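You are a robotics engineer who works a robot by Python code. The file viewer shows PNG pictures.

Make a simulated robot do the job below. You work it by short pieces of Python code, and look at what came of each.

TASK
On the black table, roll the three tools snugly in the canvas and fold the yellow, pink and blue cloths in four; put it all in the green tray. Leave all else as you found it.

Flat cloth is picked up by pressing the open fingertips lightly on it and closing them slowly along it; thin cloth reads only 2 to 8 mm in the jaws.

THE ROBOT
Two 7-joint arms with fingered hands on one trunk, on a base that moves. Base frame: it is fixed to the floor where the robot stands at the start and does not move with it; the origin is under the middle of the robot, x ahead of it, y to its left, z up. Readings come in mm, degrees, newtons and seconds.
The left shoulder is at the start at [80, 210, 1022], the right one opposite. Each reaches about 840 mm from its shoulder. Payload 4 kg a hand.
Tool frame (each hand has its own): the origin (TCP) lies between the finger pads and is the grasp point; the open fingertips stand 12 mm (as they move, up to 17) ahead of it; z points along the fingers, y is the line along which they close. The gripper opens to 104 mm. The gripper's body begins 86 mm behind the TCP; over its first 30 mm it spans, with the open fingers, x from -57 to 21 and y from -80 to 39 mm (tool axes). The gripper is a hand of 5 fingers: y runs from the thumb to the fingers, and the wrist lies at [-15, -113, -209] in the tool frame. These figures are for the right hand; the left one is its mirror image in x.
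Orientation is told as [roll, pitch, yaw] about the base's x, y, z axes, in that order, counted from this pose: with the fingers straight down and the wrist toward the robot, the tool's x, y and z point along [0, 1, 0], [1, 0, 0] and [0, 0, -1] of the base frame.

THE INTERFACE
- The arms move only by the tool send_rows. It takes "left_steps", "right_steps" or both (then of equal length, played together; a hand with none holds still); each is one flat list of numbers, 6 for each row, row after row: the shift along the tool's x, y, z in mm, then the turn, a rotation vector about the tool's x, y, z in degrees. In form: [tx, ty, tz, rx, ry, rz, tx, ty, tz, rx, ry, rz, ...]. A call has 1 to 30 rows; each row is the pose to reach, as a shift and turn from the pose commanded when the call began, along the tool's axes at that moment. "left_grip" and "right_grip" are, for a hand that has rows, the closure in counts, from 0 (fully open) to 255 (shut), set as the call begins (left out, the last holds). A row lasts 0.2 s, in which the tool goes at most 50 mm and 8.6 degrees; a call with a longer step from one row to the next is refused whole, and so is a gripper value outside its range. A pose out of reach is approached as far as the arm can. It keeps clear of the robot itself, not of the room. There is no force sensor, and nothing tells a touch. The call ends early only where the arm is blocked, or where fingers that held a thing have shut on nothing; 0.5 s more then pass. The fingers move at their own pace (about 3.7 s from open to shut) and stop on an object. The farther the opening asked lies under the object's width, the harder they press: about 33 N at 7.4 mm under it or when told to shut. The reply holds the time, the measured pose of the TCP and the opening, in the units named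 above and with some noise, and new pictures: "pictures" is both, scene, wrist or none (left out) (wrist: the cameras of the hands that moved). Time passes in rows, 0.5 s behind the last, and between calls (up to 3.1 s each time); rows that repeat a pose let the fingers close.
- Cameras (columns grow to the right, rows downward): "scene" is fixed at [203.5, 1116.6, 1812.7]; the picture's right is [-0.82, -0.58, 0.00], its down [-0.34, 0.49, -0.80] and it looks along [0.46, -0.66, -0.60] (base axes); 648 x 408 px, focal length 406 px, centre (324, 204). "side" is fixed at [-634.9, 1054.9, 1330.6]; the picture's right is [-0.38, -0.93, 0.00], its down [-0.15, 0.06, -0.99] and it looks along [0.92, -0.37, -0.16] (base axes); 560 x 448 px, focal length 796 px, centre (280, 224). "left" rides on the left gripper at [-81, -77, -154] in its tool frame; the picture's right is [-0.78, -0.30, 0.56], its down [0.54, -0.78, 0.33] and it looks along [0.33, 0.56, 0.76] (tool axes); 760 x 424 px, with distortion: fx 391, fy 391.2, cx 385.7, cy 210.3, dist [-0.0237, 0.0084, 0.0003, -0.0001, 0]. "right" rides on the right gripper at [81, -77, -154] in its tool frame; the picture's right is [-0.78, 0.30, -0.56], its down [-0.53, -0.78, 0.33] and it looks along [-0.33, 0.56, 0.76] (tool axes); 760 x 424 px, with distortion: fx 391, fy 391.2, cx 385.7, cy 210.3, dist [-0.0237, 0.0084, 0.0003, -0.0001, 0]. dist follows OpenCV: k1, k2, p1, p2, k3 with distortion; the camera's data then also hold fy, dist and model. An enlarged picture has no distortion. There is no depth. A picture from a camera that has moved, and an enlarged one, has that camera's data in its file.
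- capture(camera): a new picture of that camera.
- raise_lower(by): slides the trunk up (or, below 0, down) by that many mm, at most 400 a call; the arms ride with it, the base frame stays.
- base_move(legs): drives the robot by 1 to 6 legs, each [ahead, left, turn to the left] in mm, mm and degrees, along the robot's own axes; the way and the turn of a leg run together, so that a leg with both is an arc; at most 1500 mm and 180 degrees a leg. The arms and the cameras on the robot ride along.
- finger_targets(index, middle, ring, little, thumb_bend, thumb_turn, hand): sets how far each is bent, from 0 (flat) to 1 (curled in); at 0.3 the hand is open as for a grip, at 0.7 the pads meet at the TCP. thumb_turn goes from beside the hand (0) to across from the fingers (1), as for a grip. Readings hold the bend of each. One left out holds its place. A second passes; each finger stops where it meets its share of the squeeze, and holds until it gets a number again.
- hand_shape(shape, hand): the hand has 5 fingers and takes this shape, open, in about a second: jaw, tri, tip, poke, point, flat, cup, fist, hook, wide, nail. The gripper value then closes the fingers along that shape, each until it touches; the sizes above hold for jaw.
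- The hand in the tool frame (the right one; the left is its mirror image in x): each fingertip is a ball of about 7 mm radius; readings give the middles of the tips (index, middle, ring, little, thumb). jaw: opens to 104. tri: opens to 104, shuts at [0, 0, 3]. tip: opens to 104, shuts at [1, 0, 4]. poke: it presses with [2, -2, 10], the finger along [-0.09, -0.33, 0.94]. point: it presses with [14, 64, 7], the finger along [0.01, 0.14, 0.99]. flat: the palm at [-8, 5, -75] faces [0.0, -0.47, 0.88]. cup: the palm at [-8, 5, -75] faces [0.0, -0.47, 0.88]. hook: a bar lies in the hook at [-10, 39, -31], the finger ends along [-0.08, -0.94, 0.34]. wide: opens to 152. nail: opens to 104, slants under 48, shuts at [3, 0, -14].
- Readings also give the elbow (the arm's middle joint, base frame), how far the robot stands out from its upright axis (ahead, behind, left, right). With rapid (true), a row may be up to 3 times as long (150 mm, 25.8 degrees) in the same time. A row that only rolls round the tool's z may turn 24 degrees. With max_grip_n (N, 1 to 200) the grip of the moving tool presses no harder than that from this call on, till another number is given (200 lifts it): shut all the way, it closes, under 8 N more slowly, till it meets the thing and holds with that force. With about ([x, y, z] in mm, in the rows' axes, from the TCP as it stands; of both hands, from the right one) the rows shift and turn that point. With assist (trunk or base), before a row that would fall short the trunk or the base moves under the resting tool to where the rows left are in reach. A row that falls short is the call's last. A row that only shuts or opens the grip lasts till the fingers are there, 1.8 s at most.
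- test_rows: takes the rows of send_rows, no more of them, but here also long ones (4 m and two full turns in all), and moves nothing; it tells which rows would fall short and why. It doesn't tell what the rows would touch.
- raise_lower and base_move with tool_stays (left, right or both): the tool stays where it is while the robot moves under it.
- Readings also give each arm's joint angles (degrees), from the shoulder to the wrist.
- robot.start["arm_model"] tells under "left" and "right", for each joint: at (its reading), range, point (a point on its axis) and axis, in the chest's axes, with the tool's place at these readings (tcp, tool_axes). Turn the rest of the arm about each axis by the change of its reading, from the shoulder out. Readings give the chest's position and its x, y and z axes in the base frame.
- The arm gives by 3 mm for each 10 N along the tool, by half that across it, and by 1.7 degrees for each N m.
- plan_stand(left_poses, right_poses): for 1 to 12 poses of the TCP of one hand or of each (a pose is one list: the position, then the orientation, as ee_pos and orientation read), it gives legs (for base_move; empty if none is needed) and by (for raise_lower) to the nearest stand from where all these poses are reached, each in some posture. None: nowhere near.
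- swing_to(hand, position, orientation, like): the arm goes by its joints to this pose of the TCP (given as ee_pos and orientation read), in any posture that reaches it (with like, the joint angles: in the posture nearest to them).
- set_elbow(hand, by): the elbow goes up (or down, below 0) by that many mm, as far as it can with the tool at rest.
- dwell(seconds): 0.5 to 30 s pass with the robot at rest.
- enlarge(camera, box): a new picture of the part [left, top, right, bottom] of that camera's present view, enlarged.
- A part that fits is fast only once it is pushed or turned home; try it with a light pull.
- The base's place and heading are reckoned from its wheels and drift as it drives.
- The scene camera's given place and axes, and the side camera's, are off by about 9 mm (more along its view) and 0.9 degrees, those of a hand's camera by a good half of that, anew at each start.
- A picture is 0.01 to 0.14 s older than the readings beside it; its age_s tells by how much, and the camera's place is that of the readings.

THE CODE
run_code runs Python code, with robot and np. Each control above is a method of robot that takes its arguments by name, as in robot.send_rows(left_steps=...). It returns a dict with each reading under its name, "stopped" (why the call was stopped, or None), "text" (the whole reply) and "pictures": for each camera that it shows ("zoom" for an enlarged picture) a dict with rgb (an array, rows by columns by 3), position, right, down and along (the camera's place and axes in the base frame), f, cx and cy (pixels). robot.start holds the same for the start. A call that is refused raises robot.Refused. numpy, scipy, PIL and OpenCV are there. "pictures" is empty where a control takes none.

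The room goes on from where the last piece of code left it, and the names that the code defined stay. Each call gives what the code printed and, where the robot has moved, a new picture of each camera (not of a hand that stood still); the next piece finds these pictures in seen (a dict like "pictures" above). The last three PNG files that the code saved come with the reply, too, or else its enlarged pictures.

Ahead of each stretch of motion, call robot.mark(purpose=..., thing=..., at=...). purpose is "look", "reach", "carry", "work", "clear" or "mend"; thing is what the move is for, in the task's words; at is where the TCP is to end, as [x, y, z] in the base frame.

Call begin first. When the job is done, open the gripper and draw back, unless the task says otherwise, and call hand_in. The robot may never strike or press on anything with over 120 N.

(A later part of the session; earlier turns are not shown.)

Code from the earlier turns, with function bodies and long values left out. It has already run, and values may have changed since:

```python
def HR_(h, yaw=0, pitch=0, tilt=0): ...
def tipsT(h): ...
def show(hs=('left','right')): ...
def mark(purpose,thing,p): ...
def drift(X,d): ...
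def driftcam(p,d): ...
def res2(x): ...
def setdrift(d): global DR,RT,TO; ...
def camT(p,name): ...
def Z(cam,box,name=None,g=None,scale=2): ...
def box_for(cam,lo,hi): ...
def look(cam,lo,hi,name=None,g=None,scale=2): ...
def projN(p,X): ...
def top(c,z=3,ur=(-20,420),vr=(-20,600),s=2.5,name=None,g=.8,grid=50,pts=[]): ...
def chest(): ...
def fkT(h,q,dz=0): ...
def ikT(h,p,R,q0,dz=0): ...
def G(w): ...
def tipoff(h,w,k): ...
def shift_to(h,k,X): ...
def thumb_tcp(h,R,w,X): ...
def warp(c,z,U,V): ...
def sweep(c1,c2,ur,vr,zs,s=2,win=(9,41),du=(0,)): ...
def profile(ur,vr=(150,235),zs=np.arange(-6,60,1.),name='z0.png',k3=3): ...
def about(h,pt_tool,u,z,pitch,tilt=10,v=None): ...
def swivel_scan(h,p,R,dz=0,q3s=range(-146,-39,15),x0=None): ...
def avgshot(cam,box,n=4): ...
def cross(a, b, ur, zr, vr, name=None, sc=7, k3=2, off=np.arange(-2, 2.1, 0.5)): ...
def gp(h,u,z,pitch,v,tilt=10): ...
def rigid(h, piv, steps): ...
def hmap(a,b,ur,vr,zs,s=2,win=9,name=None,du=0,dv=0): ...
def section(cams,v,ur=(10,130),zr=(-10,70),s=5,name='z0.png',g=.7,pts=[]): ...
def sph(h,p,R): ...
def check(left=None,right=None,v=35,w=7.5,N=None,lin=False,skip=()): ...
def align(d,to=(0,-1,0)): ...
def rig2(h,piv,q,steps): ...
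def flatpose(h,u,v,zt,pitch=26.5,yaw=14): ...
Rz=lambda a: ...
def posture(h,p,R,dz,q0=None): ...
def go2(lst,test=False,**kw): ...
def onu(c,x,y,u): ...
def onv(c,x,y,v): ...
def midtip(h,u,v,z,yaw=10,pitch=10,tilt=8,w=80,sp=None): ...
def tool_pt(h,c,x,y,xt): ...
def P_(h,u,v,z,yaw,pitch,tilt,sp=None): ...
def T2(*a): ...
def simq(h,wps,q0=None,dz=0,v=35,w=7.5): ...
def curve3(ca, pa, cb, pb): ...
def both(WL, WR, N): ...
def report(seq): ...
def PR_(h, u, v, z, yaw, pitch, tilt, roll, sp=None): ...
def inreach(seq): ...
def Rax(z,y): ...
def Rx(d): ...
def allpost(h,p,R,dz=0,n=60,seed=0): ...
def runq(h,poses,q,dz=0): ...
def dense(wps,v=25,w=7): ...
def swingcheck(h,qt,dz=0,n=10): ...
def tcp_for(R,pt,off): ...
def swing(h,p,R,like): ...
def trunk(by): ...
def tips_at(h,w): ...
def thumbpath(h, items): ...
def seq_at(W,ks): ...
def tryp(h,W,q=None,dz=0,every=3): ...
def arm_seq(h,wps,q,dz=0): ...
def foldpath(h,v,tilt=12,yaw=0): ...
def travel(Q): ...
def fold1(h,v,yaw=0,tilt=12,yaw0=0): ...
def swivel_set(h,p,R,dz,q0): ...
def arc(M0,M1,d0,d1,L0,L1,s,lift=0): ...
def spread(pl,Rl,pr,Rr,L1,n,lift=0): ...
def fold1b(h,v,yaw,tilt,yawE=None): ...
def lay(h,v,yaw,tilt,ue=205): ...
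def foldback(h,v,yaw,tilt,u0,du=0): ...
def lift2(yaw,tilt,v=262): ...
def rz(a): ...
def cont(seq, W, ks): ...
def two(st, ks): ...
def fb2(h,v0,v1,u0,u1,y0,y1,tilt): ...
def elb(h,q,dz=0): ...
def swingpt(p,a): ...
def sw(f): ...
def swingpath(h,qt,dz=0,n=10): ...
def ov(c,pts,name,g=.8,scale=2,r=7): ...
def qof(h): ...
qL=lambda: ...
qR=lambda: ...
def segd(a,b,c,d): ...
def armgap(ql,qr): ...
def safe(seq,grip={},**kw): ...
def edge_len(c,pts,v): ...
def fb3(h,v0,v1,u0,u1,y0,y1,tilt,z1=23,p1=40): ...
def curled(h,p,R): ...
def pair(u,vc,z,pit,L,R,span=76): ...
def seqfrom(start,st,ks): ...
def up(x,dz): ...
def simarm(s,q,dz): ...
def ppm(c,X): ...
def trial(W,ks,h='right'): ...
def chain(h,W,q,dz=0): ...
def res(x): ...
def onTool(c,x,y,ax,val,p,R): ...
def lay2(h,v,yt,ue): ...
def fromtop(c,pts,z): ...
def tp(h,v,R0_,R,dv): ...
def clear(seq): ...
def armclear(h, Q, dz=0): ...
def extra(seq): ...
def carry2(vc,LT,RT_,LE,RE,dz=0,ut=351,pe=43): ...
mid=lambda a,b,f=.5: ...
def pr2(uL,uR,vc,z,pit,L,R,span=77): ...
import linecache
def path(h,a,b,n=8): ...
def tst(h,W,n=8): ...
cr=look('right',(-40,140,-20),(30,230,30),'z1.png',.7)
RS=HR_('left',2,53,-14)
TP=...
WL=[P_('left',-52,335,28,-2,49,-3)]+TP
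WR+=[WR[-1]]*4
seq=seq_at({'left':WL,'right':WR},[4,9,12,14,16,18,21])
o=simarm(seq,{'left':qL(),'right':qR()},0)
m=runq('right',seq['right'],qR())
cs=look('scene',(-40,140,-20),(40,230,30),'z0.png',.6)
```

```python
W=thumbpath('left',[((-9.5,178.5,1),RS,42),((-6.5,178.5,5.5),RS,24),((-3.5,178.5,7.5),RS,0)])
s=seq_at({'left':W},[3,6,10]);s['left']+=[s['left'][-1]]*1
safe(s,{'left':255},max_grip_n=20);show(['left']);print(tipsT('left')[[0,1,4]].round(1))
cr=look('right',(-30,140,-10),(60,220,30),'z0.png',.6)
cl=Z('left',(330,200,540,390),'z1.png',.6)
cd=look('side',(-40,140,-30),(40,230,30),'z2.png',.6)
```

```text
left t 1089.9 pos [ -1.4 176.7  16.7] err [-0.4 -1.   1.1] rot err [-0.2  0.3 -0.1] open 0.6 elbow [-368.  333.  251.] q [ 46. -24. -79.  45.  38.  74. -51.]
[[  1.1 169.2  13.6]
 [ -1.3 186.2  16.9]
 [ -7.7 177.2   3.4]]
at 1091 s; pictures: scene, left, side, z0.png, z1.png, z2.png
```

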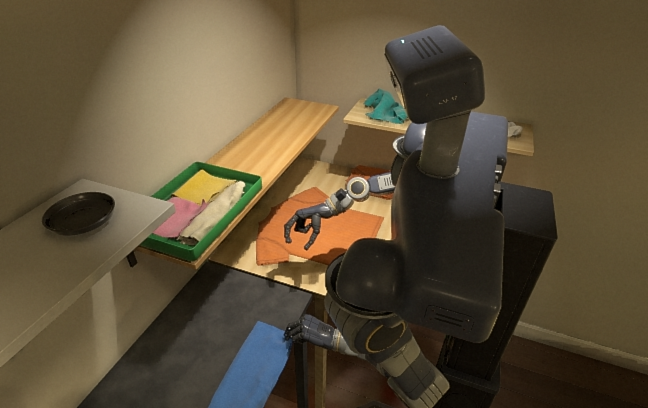

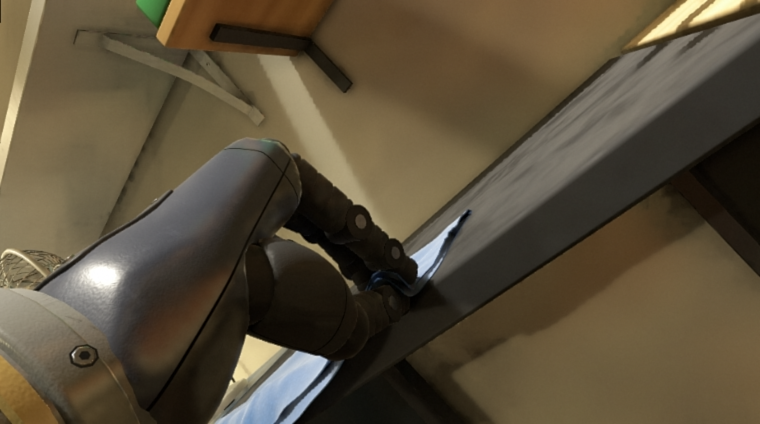

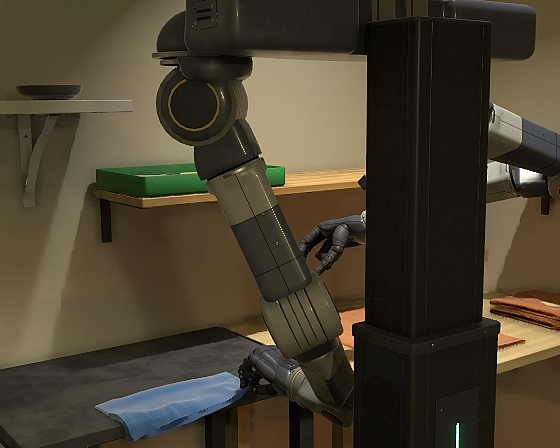

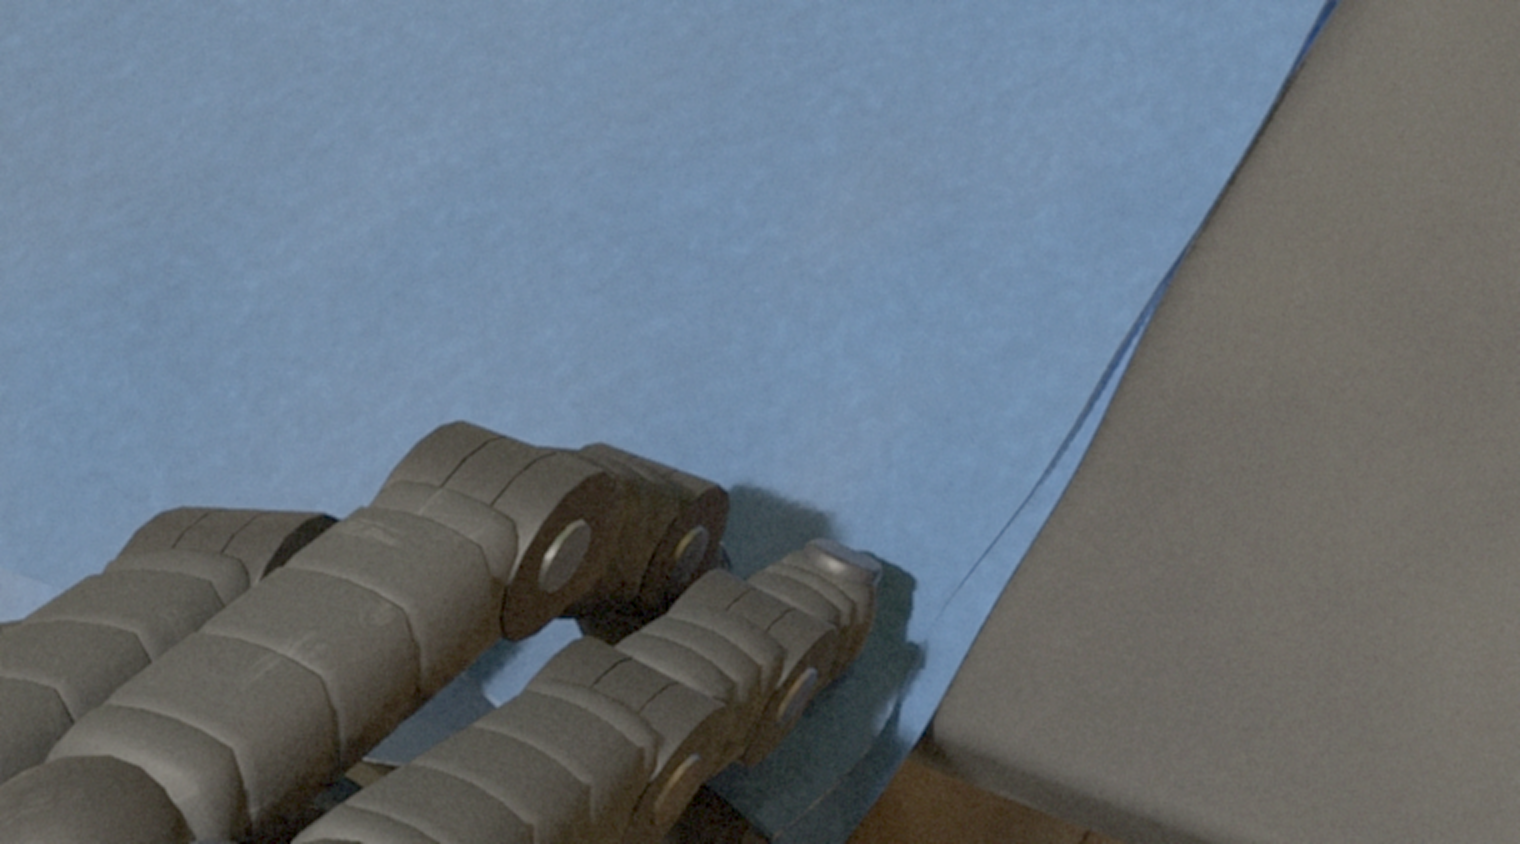

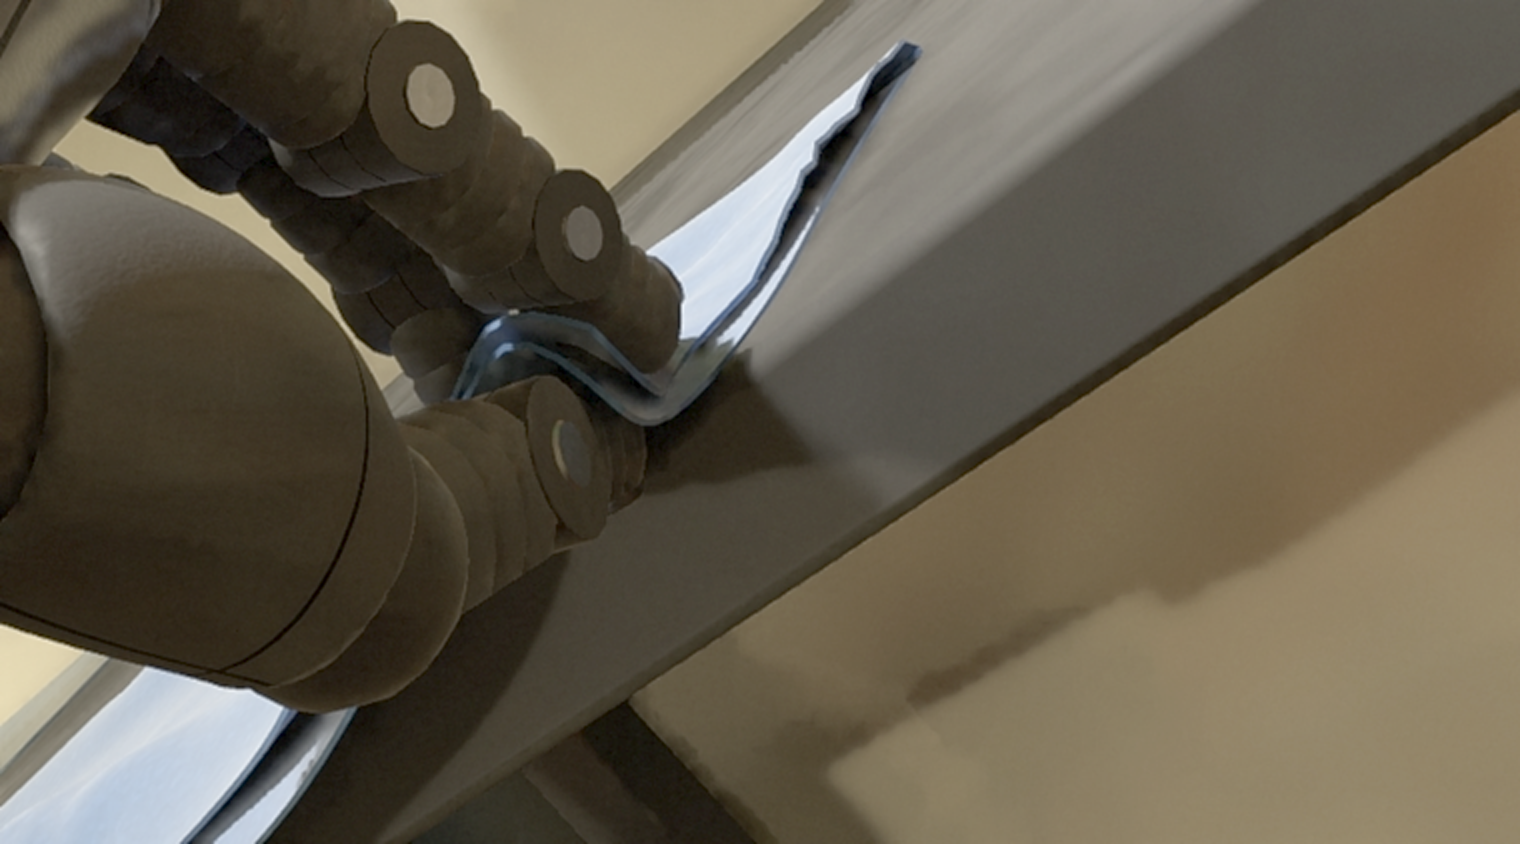

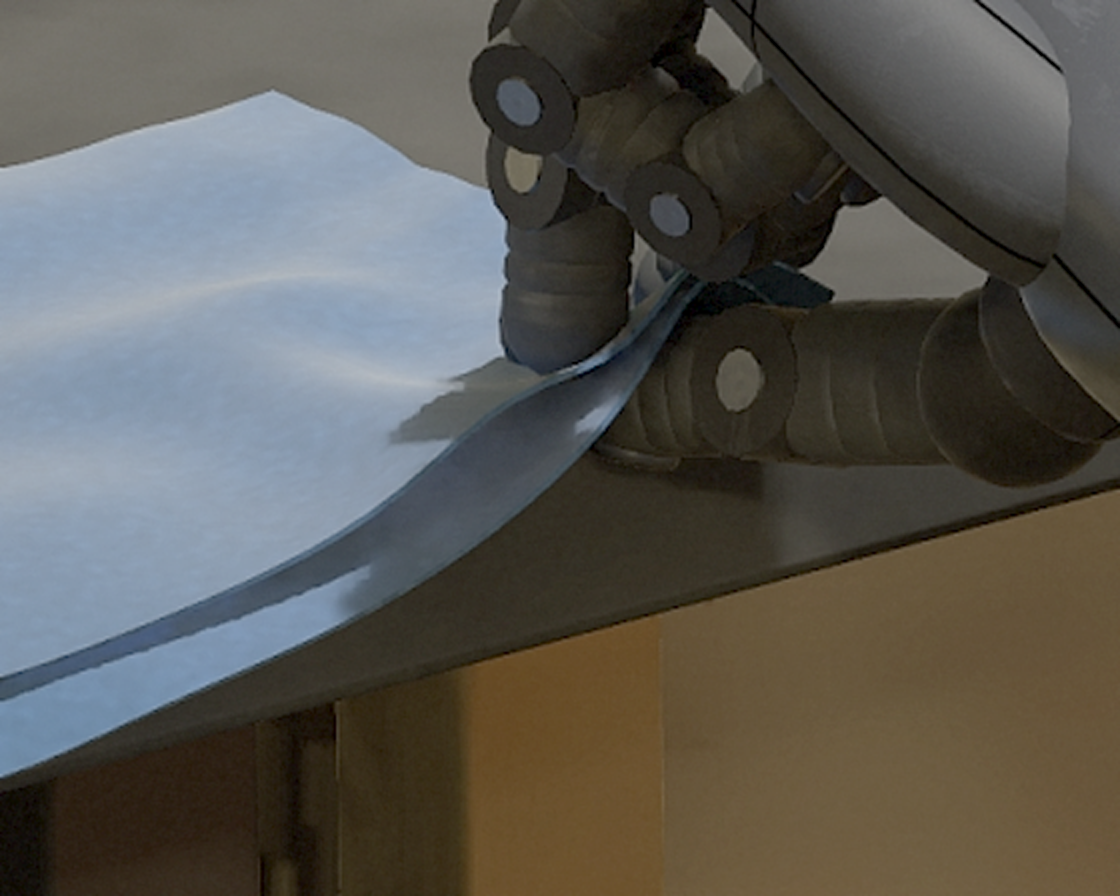

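```python
WL=[P_('left',*x) for x in[(-4,203,62,8,46,0),(-4,240,135,14,32,22),(5,265,215,12,18,36),(52,262,275,-6,14,26),(76,256,288,-26,12,12)]]
WR=[P_('right',*x) for x in[(40,15,206,-2,6,50),(30,48,210,-7,6,60),(22,82,220,-16,6,70),(21,110,234,-25,5,77),(22,132,241,-32,5,81)]]
s=seq_at({'left':WL,'right':WR},[4,8,13,17,22]);report(s);simarm(s,{'left':qL(),'right':qR()},0)
mark('work','blue cloth: lift the strip for the second fold',WL[-1][0])
safe(s,{'right':G(42)});show()
cs=look('scene',(10,170,170),(110,280,300),'z0.png',.5)
cl=look('left',(10,170,190),(100,270,295),'z1.png',.65)
cr=look('right',(20,180,185),(100,270,295),'z2.png',.65)
```

```text
rows 22 span 143 259 {}
   left (12, np.float64(0.0), 115, 15) [ -46.   15.    2.  122.  -41. -100.   50.] [-227.  369.  228.]
   right (2, np.float64(0.0), 148, 5) [ -1. -42.  -5. 116. 126. -18. -52.] [-478.  -19.  311.]
left t 1095.6 pos [ 77.7 255.8 288. ] err [ 1.7 -0.2  0. ] rot err [-0.1  0.   0.1] open 0.0 elbow [-219.  376.  227.] q [ -40.   16.   -5.  122.  -40. -102.   52.]
right t 1095.6 pos [ 22.6 131.3 240.7] err [ 0.6 -0.7 -0.3] rot err [ 0.1  0.1 -0.2] open 41.6 elbow [-480.   -9.  313.] q [  1. -42.  -6. 116. 124. -19. -50.]
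at 1097 s; pictures: scene, right, left, side, z0.png, z1.png, z2.png
```

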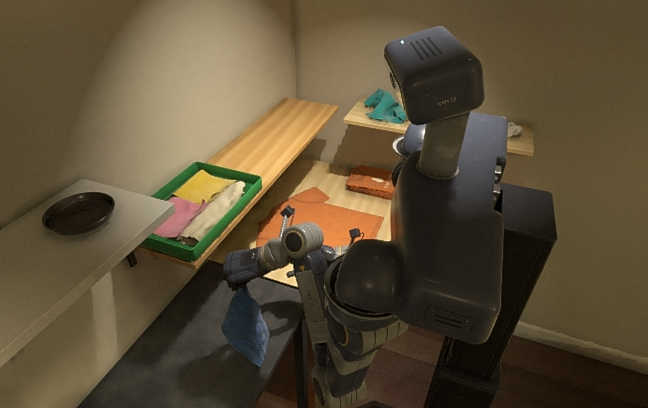

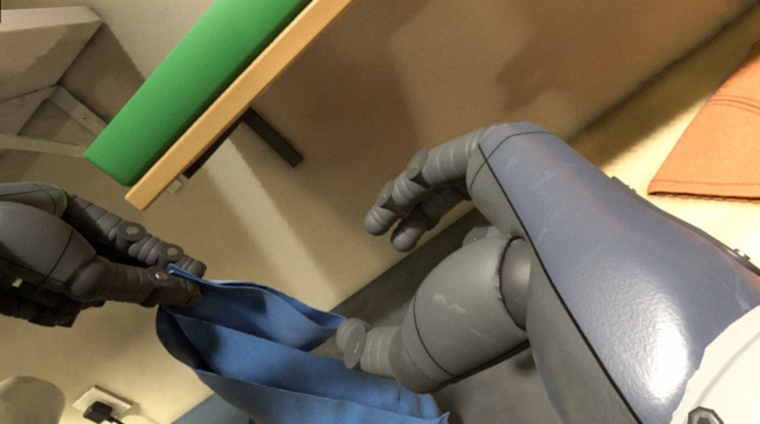

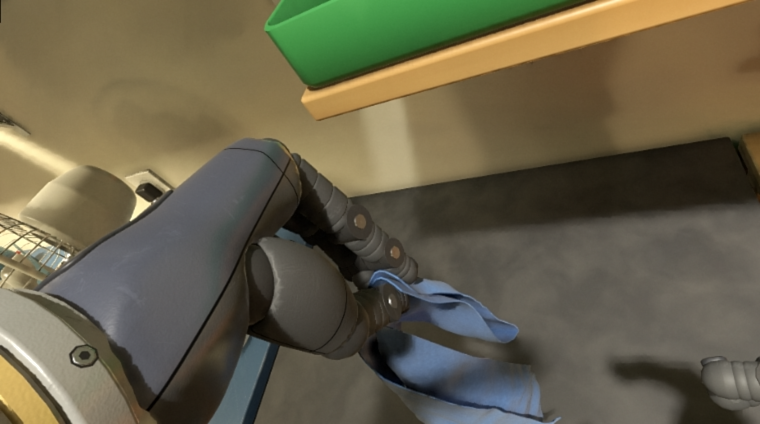

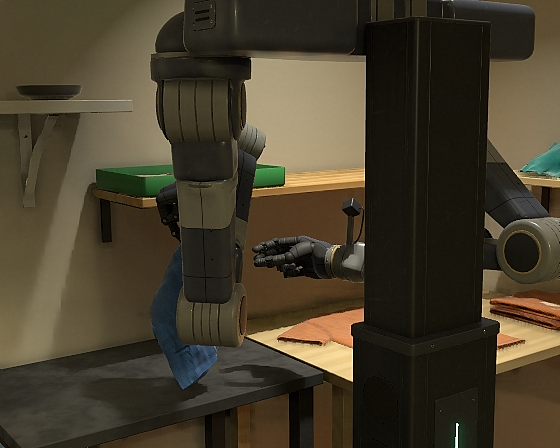

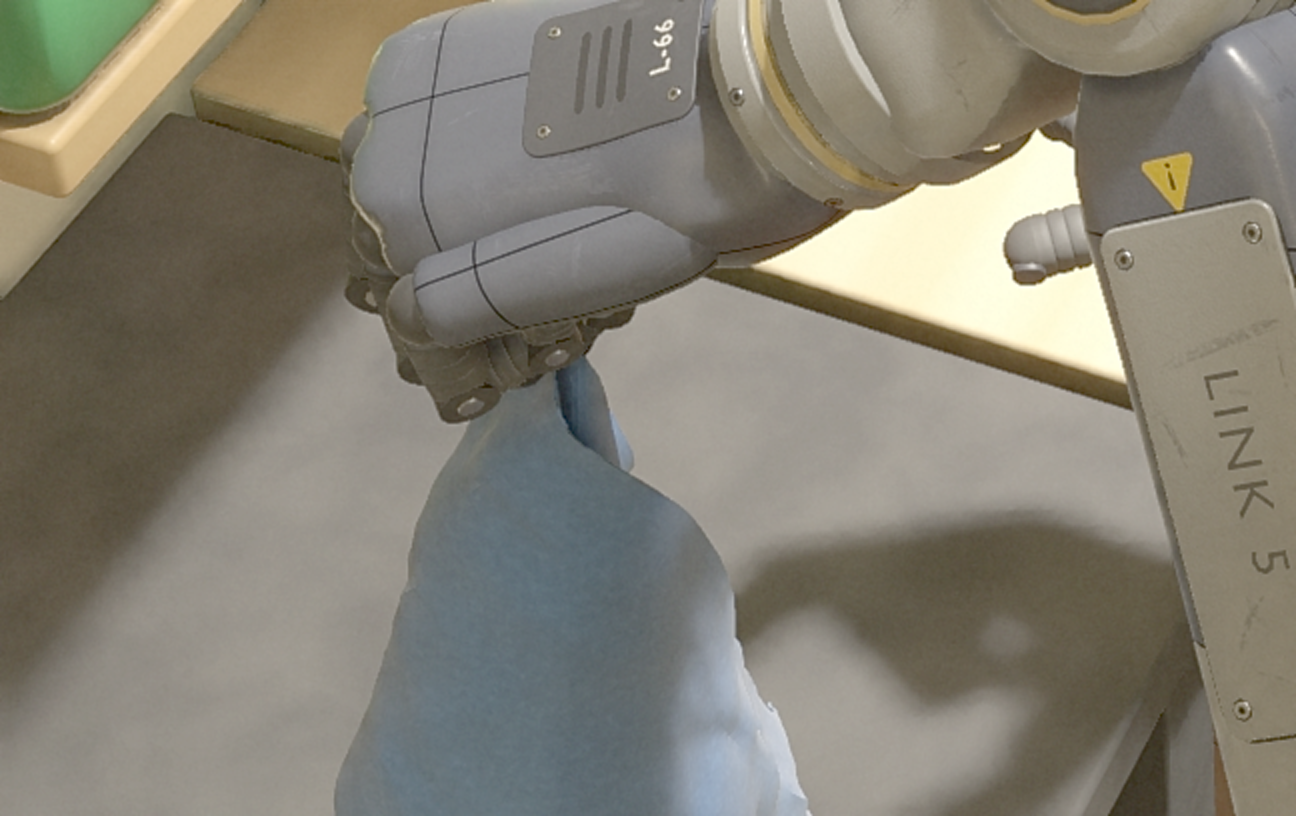

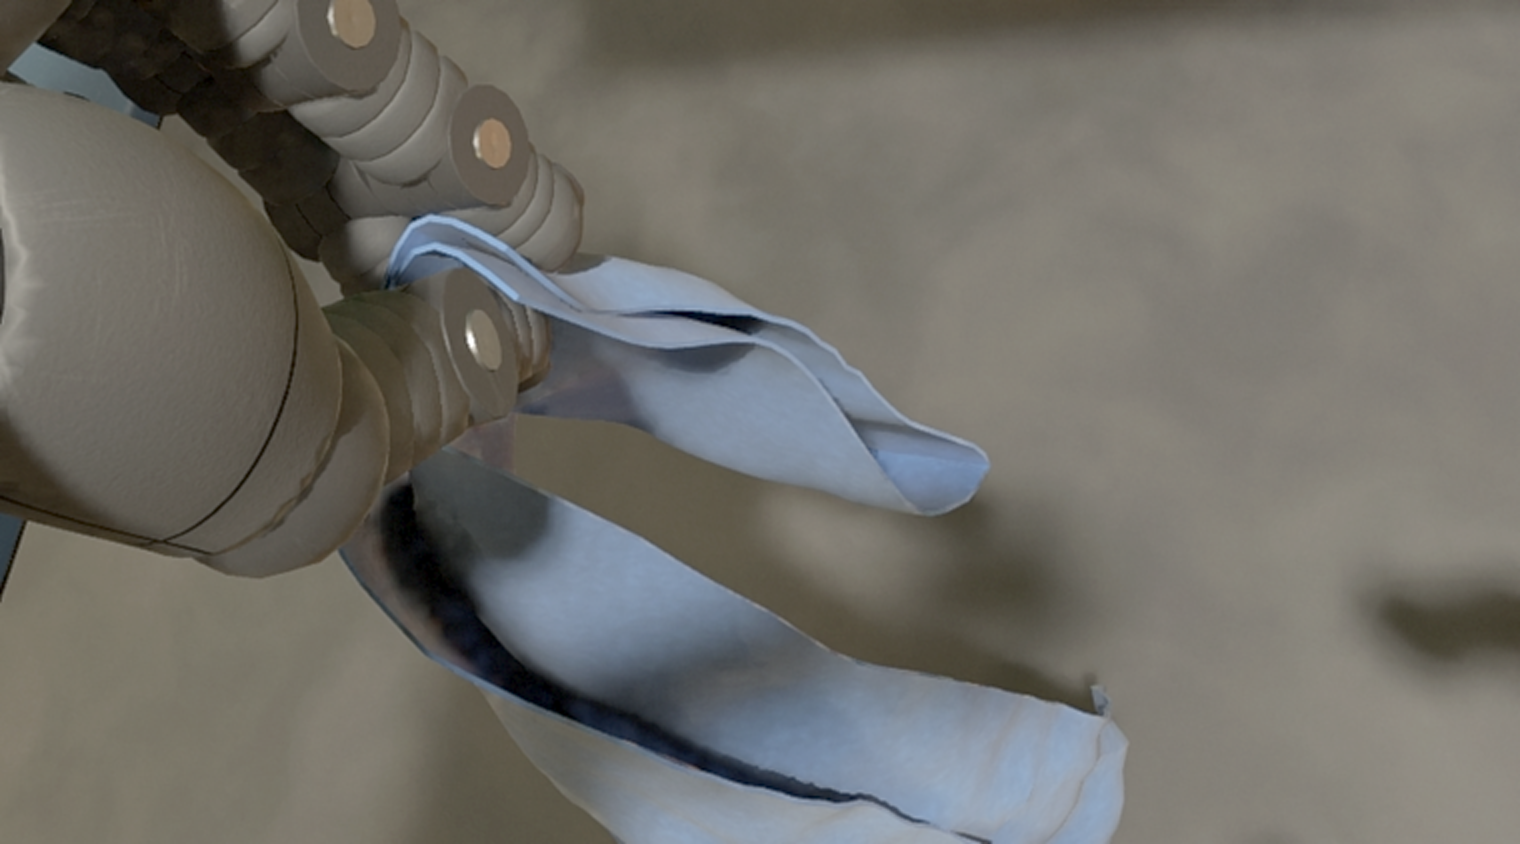

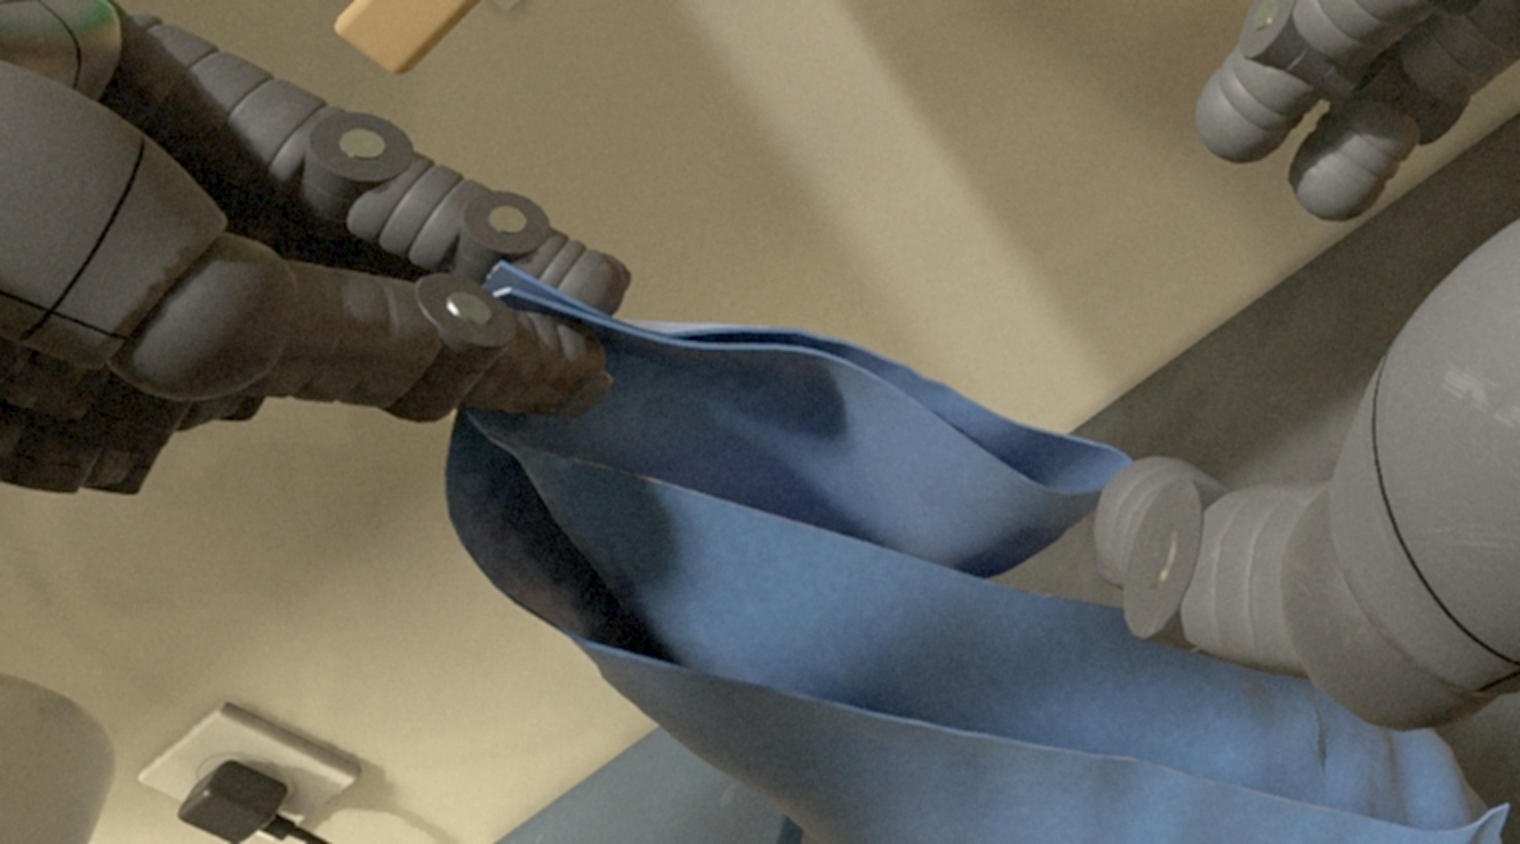

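```python
near_l=[(440,252),(520,300),(640,345),(760,340),(830,395),(880,460),(925,513),(965,505),(989,465)]
near_r=[(515,293),(620,330),(700,347),(820,353),(900,395),(980,445),(1040,485),(1085,490),(1120,475)]
far_l=[(430,217),(520,255),(580,308),(700,310),(790,322),(850,368),(910,420),(975,445),(989,465)]
far_r=[(503,264),(600,310),(680,338),(790,333),(860,345),(940,385),(1020,422),(1090,440),(1130,460)]
print(np.array(curve3(cr,near_r,cl,near_l)));print(np.array(curve3(cr,far_r,cl,far_l)))
print('apex',T2((cl,989,465),(cr,1135,463)),T2((cl,925,513),(cr,1060,490)))
print('fold line',np.array(curve3(cr,[(1095,510),(1040,550),(990,576)],cl,[(925,513),(840,492),(760,477),(690,452),(630,424),(520,414)])))
print('pleat',np.array(curve3(cr,[(560,455),(700,490),(860,540),(990,578),(1100,605),(1250,665),(1400,728)],cl,[(440,447),(540,487),(640,535),(750,600),(850,657),(950,678),(1090,712)])))
print('inner hem',np.array(curve3(cr,[(580,640),(680,667),(850,708),(1000,738),(1140,760)],cl,[(345,555),(430,655),(500,690),(620,735),(740,778),(870,800),(990,843)])))
print(tipsT('left')[[0,1,4]].round(1))
```

```text
[[ 65.7 238.8 298.7   0. ]
 [ 70.3 237.3 281.2   0.1]
 [ 74.5 234.  268.3   0. ]
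 [ 78.8 223.4 251.2   0. ]
 [ 63.7 208.4 241.9   0. ]
 [ 71.3 213.  219.9   0. ]
 [ 77.8 217.4 200.7   0. ]
 [ 82.3 215.4 190.6   0. ]
 [ 90.  213.1 183.3   0.1]]
[[ 69.4 238.6 302.9   0. ]
 [ 70.9 236.4 286.    0. ]
 [ 78.1 238.3 270.8   0.1]
 [ 83.6 227.5 256.2   0. ]
 [ 82.7 219.8 245.9   0. ]
 [ 83.8 217.1 228.6   0. ]
 [ 87.6 215.6 209.2   0. ]
 [ 91.3 212.  193.6   0.3]
 [ 97.  214.5 179.7   0.8]]
apex (array([ 93.3, 211.9, 180.9]), [0.9, 0.9]) (array([ 80.2, 218.6, 195. ]), [1.0, 1.0])
fold line [[ 84.5 221.2 183.    1.3]
 [ 87.6 238.5 181.    0. ]
 [ 90.5 254.3 180.8   0. ]]
pleat [[ 55.6 252.3 275.6   0. ]
 [ 55.7 242.5 254.6   0. ]
 [ 53.2 229.8 229.3   0. ]
 [ 54.1 221.6 206.3   0. ]
 [ 58.2 215.8 184.1   0. ]
 [ 66.7 213.9 142.7   0. ]
 [ 77.3 212.3  92.    0.1]]
inner hem [[ 38.  265.2 254.5   0. ]
 [ 37.2 258.2 239.5   0. ]
 [ 37.9 247.3 212.3   0.1]
 [ 40.5 237.8 186.    0. ]
 [ 42.6 226.3 161.3   0. ]]
[[ 80.8 245.4 286.1]
 [ 72.9 262.9 282.4]
 [ 68.5 251.4 283.6]]
at 1097 s; pictures: none, as the robot has not moved
```

```python
Rr=HR_('right',-8,4,91);print(Rr.round(2))
pq=np.array([88,231,201.])
tp=[pq+Rr@t for t in tips_at('right',26)];print(np.round(tp))
pts=[(pq+3*Rr[:,2],(255,255,255))]+[(t,c) for t,c in zip(tp,[(255,0,0),(0,255,0),(0,160,255)])]
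ov(cl,pts,'z1.png',.65);ov(cr,pts,'z2.png',.65)
s=trial([(pq-48*Rr[:,2],Rr),(pq,Rr)],[6,10]);print(inreach(s))
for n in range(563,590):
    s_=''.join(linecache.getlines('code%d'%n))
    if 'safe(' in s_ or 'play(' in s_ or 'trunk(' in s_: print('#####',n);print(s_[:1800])
```

```text
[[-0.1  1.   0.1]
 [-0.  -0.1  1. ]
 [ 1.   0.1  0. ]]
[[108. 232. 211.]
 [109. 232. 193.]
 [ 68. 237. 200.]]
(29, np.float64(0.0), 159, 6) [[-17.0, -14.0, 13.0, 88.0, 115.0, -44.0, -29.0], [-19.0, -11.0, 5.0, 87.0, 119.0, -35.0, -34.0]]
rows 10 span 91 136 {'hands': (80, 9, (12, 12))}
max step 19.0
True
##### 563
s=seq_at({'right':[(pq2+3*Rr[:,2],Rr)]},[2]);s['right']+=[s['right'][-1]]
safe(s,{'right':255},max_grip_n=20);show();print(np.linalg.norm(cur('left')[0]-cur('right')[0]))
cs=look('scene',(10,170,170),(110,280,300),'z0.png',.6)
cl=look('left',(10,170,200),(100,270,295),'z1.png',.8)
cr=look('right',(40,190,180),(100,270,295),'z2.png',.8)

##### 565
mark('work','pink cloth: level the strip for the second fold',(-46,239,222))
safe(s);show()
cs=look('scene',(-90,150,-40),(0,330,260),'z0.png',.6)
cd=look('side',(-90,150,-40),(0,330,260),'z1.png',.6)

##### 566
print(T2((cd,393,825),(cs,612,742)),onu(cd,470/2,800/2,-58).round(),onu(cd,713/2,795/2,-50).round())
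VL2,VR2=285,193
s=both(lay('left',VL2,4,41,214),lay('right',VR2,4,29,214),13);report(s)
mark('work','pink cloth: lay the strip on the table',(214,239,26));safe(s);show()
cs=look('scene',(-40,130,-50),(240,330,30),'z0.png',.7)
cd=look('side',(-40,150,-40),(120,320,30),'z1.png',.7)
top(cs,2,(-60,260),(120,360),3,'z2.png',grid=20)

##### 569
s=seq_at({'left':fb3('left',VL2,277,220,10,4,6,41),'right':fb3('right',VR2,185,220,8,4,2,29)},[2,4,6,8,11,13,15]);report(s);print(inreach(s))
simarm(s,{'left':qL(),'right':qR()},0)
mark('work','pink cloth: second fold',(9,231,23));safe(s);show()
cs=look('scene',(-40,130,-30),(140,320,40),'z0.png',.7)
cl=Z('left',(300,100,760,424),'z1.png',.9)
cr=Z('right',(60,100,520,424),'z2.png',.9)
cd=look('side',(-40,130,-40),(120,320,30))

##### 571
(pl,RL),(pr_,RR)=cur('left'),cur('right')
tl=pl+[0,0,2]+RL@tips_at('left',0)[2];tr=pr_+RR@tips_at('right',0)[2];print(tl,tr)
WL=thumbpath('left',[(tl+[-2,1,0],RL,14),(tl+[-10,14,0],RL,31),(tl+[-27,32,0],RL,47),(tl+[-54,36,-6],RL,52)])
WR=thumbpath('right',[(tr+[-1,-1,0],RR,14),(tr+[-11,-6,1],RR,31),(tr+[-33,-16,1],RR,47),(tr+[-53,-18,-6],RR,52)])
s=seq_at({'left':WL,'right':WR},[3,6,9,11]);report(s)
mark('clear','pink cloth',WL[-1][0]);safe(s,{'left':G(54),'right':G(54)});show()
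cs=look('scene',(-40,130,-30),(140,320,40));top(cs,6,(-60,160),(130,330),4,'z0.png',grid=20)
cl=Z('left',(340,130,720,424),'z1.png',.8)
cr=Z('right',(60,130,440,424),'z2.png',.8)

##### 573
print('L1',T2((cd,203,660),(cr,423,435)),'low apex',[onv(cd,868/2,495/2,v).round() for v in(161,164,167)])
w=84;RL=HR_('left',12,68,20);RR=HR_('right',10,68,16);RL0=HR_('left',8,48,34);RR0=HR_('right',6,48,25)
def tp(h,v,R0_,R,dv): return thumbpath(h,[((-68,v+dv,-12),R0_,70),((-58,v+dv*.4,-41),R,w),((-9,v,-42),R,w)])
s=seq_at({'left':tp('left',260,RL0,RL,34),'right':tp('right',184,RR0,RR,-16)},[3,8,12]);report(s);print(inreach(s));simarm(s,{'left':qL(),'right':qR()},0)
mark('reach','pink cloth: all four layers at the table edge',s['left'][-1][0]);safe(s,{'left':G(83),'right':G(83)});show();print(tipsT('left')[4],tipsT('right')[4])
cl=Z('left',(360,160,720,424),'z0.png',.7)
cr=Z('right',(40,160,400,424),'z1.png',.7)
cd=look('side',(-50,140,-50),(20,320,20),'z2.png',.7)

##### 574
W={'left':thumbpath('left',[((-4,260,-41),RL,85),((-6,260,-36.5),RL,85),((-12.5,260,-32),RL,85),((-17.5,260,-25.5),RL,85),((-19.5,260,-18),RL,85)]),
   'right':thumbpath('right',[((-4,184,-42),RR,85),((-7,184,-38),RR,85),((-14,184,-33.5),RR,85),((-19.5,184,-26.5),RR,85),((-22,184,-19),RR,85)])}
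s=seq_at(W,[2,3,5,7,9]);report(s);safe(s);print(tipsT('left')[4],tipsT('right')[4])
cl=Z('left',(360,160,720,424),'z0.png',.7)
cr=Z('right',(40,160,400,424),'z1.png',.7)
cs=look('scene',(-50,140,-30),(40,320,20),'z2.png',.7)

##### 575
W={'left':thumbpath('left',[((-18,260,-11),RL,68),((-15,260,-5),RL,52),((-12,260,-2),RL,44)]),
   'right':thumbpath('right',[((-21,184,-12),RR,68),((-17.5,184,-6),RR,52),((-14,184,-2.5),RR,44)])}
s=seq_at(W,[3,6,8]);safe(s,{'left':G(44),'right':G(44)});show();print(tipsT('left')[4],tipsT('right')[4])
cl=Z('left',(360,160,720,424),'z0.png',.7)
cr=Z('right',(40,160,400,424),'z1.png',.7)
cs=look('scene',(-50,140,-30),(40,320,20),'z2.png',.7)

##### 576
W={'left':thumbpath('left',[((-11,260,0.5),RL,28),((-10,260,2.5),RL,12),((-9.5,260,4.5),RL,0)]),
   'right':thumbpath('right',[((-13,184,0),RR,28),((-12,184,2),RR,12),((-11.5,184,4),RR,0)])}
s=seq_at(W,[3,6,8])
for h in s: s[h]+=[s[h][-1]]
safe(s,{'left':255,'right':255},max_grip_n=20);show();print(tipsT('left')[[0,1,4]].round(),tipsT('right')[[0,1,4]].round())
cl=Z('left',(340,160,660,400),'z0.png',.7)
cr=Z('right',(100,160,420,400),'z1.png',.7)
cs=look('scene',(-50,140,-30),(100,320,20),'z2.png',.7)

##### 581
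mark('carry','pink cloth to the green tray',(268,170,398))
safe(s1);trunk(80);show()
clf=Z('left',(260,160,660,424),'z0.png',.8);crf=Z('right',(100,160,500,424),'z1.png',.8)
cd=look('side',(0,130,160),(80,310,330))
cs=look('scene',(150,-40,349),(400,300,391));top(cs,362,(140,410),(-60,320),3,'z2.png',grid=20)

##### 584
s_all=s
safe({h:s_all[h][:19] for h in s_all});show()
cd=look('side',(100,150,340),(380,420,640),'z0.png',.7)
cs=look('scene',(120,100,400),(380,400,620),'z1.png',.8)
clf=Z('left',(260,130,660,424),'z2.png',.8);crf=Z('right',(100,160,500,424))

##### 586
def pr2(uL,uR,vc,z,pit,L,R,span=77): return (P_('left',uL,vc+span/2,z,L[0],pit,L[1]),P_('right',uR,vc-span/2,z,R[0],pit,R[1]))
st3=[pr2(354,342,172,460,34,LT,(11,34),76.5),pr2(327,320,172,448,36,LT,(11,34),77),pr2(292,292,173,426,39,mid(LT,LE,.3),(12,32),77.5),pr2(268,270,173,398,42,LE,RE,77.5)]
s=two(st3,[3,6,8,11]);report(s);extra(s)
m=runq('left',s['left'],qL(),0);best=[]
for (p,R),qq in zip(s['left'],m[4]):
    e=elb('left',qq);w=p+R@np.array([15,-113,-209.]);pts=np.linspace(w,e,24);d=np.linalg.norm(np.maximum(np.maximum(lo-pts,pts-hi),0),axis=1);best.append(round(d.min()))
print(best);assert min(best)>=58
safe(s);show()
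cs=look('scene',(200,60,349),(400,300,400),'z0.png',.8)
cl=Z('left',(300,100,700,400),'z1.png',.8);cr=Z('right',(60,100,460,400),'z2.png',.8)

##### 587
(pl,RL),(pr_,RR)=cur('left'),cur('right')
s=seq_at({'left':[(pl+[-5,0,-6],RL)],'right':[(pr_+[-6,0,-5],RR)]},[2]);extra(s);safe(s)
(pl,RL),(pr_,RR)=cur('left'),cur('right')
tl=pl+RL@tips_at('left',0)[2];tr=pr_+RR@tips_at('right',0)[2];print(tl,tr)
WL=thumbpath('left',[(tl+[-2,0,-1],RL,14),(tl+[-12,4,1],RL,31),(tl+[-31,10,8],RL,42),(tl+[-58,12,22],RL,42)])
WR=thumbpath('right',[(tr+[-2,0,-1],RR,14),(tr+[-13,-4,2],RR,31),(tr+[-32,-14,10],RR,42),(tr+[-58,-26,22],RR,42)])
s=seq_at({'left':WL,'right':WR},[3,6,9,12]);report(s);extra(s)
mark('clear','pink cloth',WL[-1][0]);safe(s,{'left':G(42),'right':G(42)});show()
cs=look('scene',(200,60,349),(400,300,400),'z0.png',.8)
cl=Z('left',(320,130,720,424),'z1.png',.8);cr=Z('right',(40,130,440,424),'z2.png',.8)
at 1099 s; pictures: scene, side, z1.png, z2.png
```

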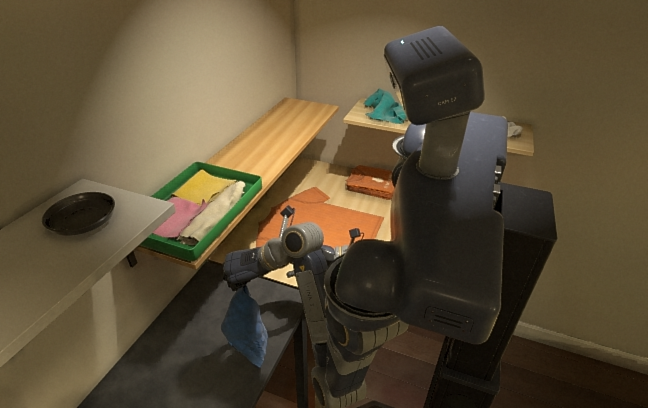

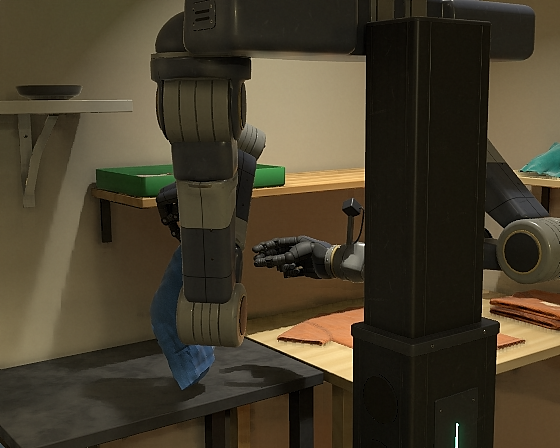

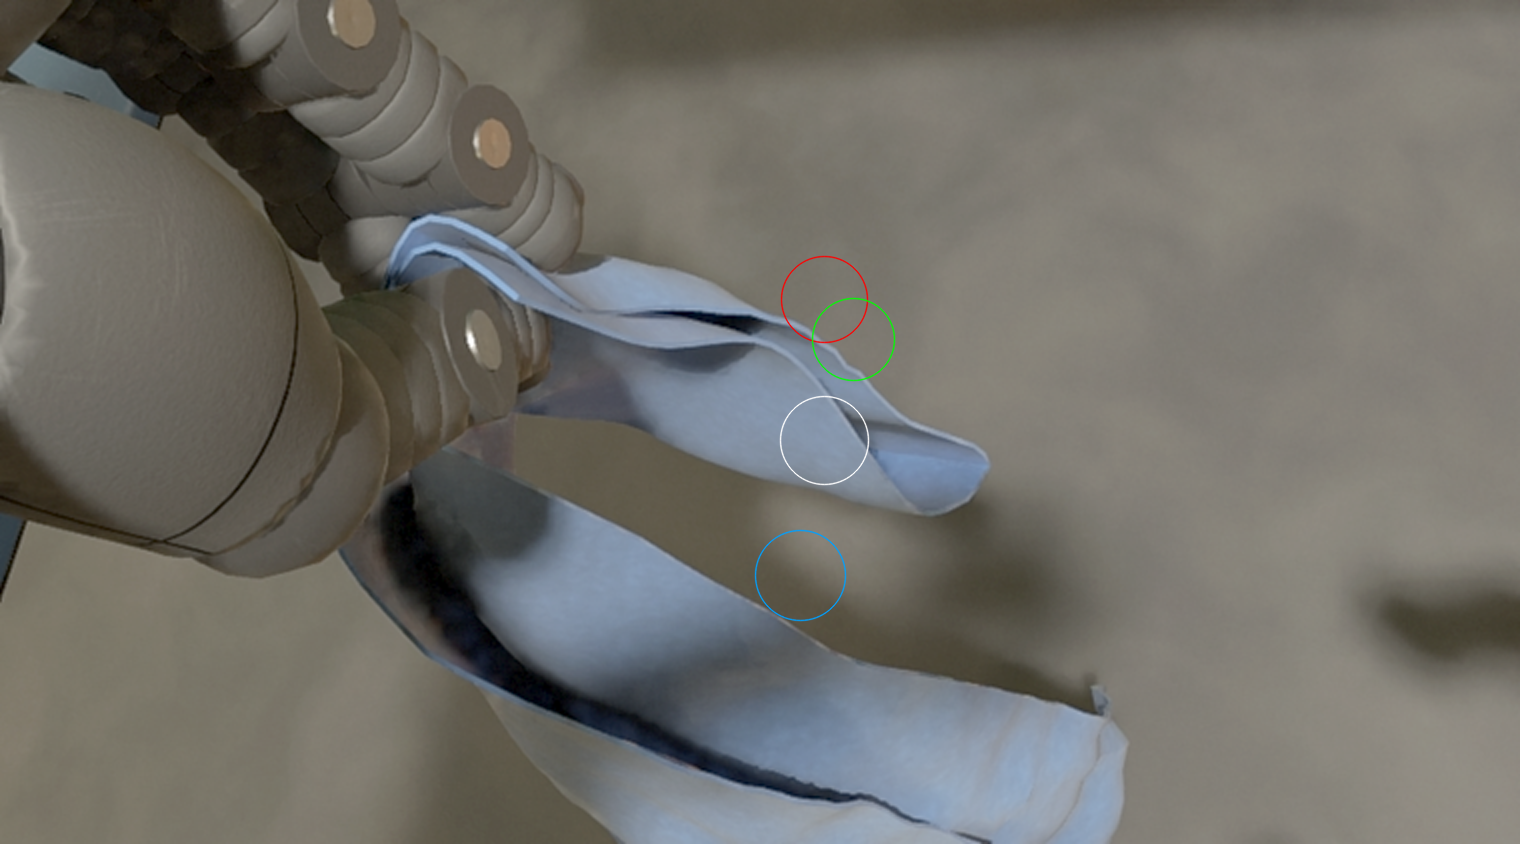

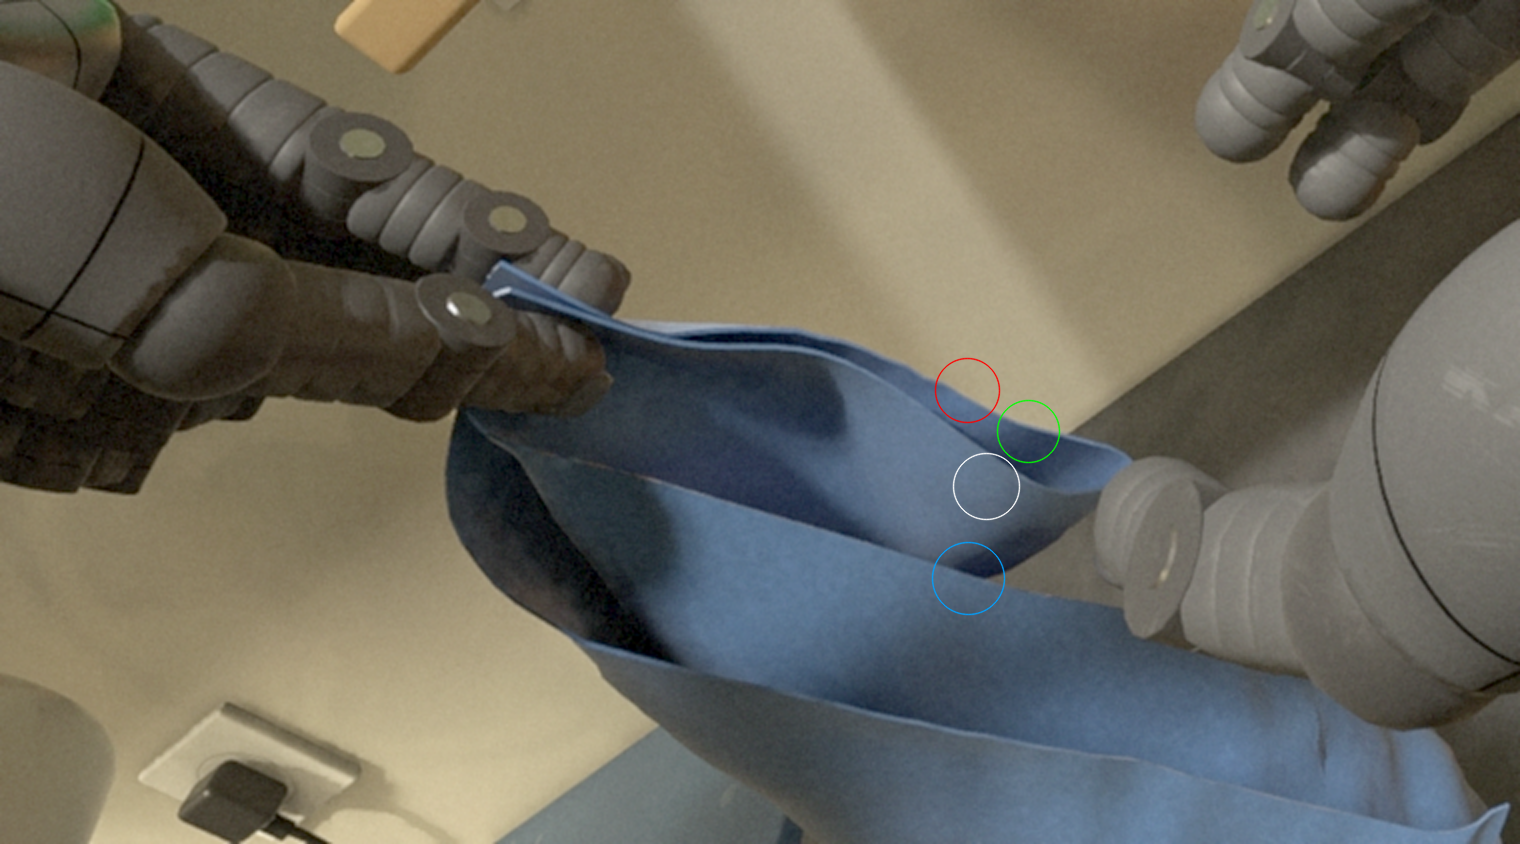

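```python
s=seq_at({'right':[(pq-48*Rr[:,2],Rr)]},[6])
mark('reach','blue cloth: fold corner of the strip',pq)
safe(s,{'right':G(26)});show()
cl=look('left',(10,170,190),(100,270,295),'z1.png',.65)
cr=look('right',(40,180,175),(110,270,280),'z2.png',.65)
```

```text
left t 1100.3 pos [ 77.9 256.2 288. ] err [1.9 0.2 0. ] rot err [-0.2  0.  -0.1] open 0.0 elbow [-220.  377.  228.] q [ -40.   15.   -5.  122.  -40. -101.   52.]
right t 1100.3 pos [ 81.5 183.5 200.7] err [0.2 0.1 0.5] rot err [ 0.1 -0.1  0.2] open 27.6 elbow [-352.  -39.  237.] q [-22. -15.  17.  88. 117. -44. -30.]
at 1101 s; pictures: scene, right, side, z1.png, z2.png
```

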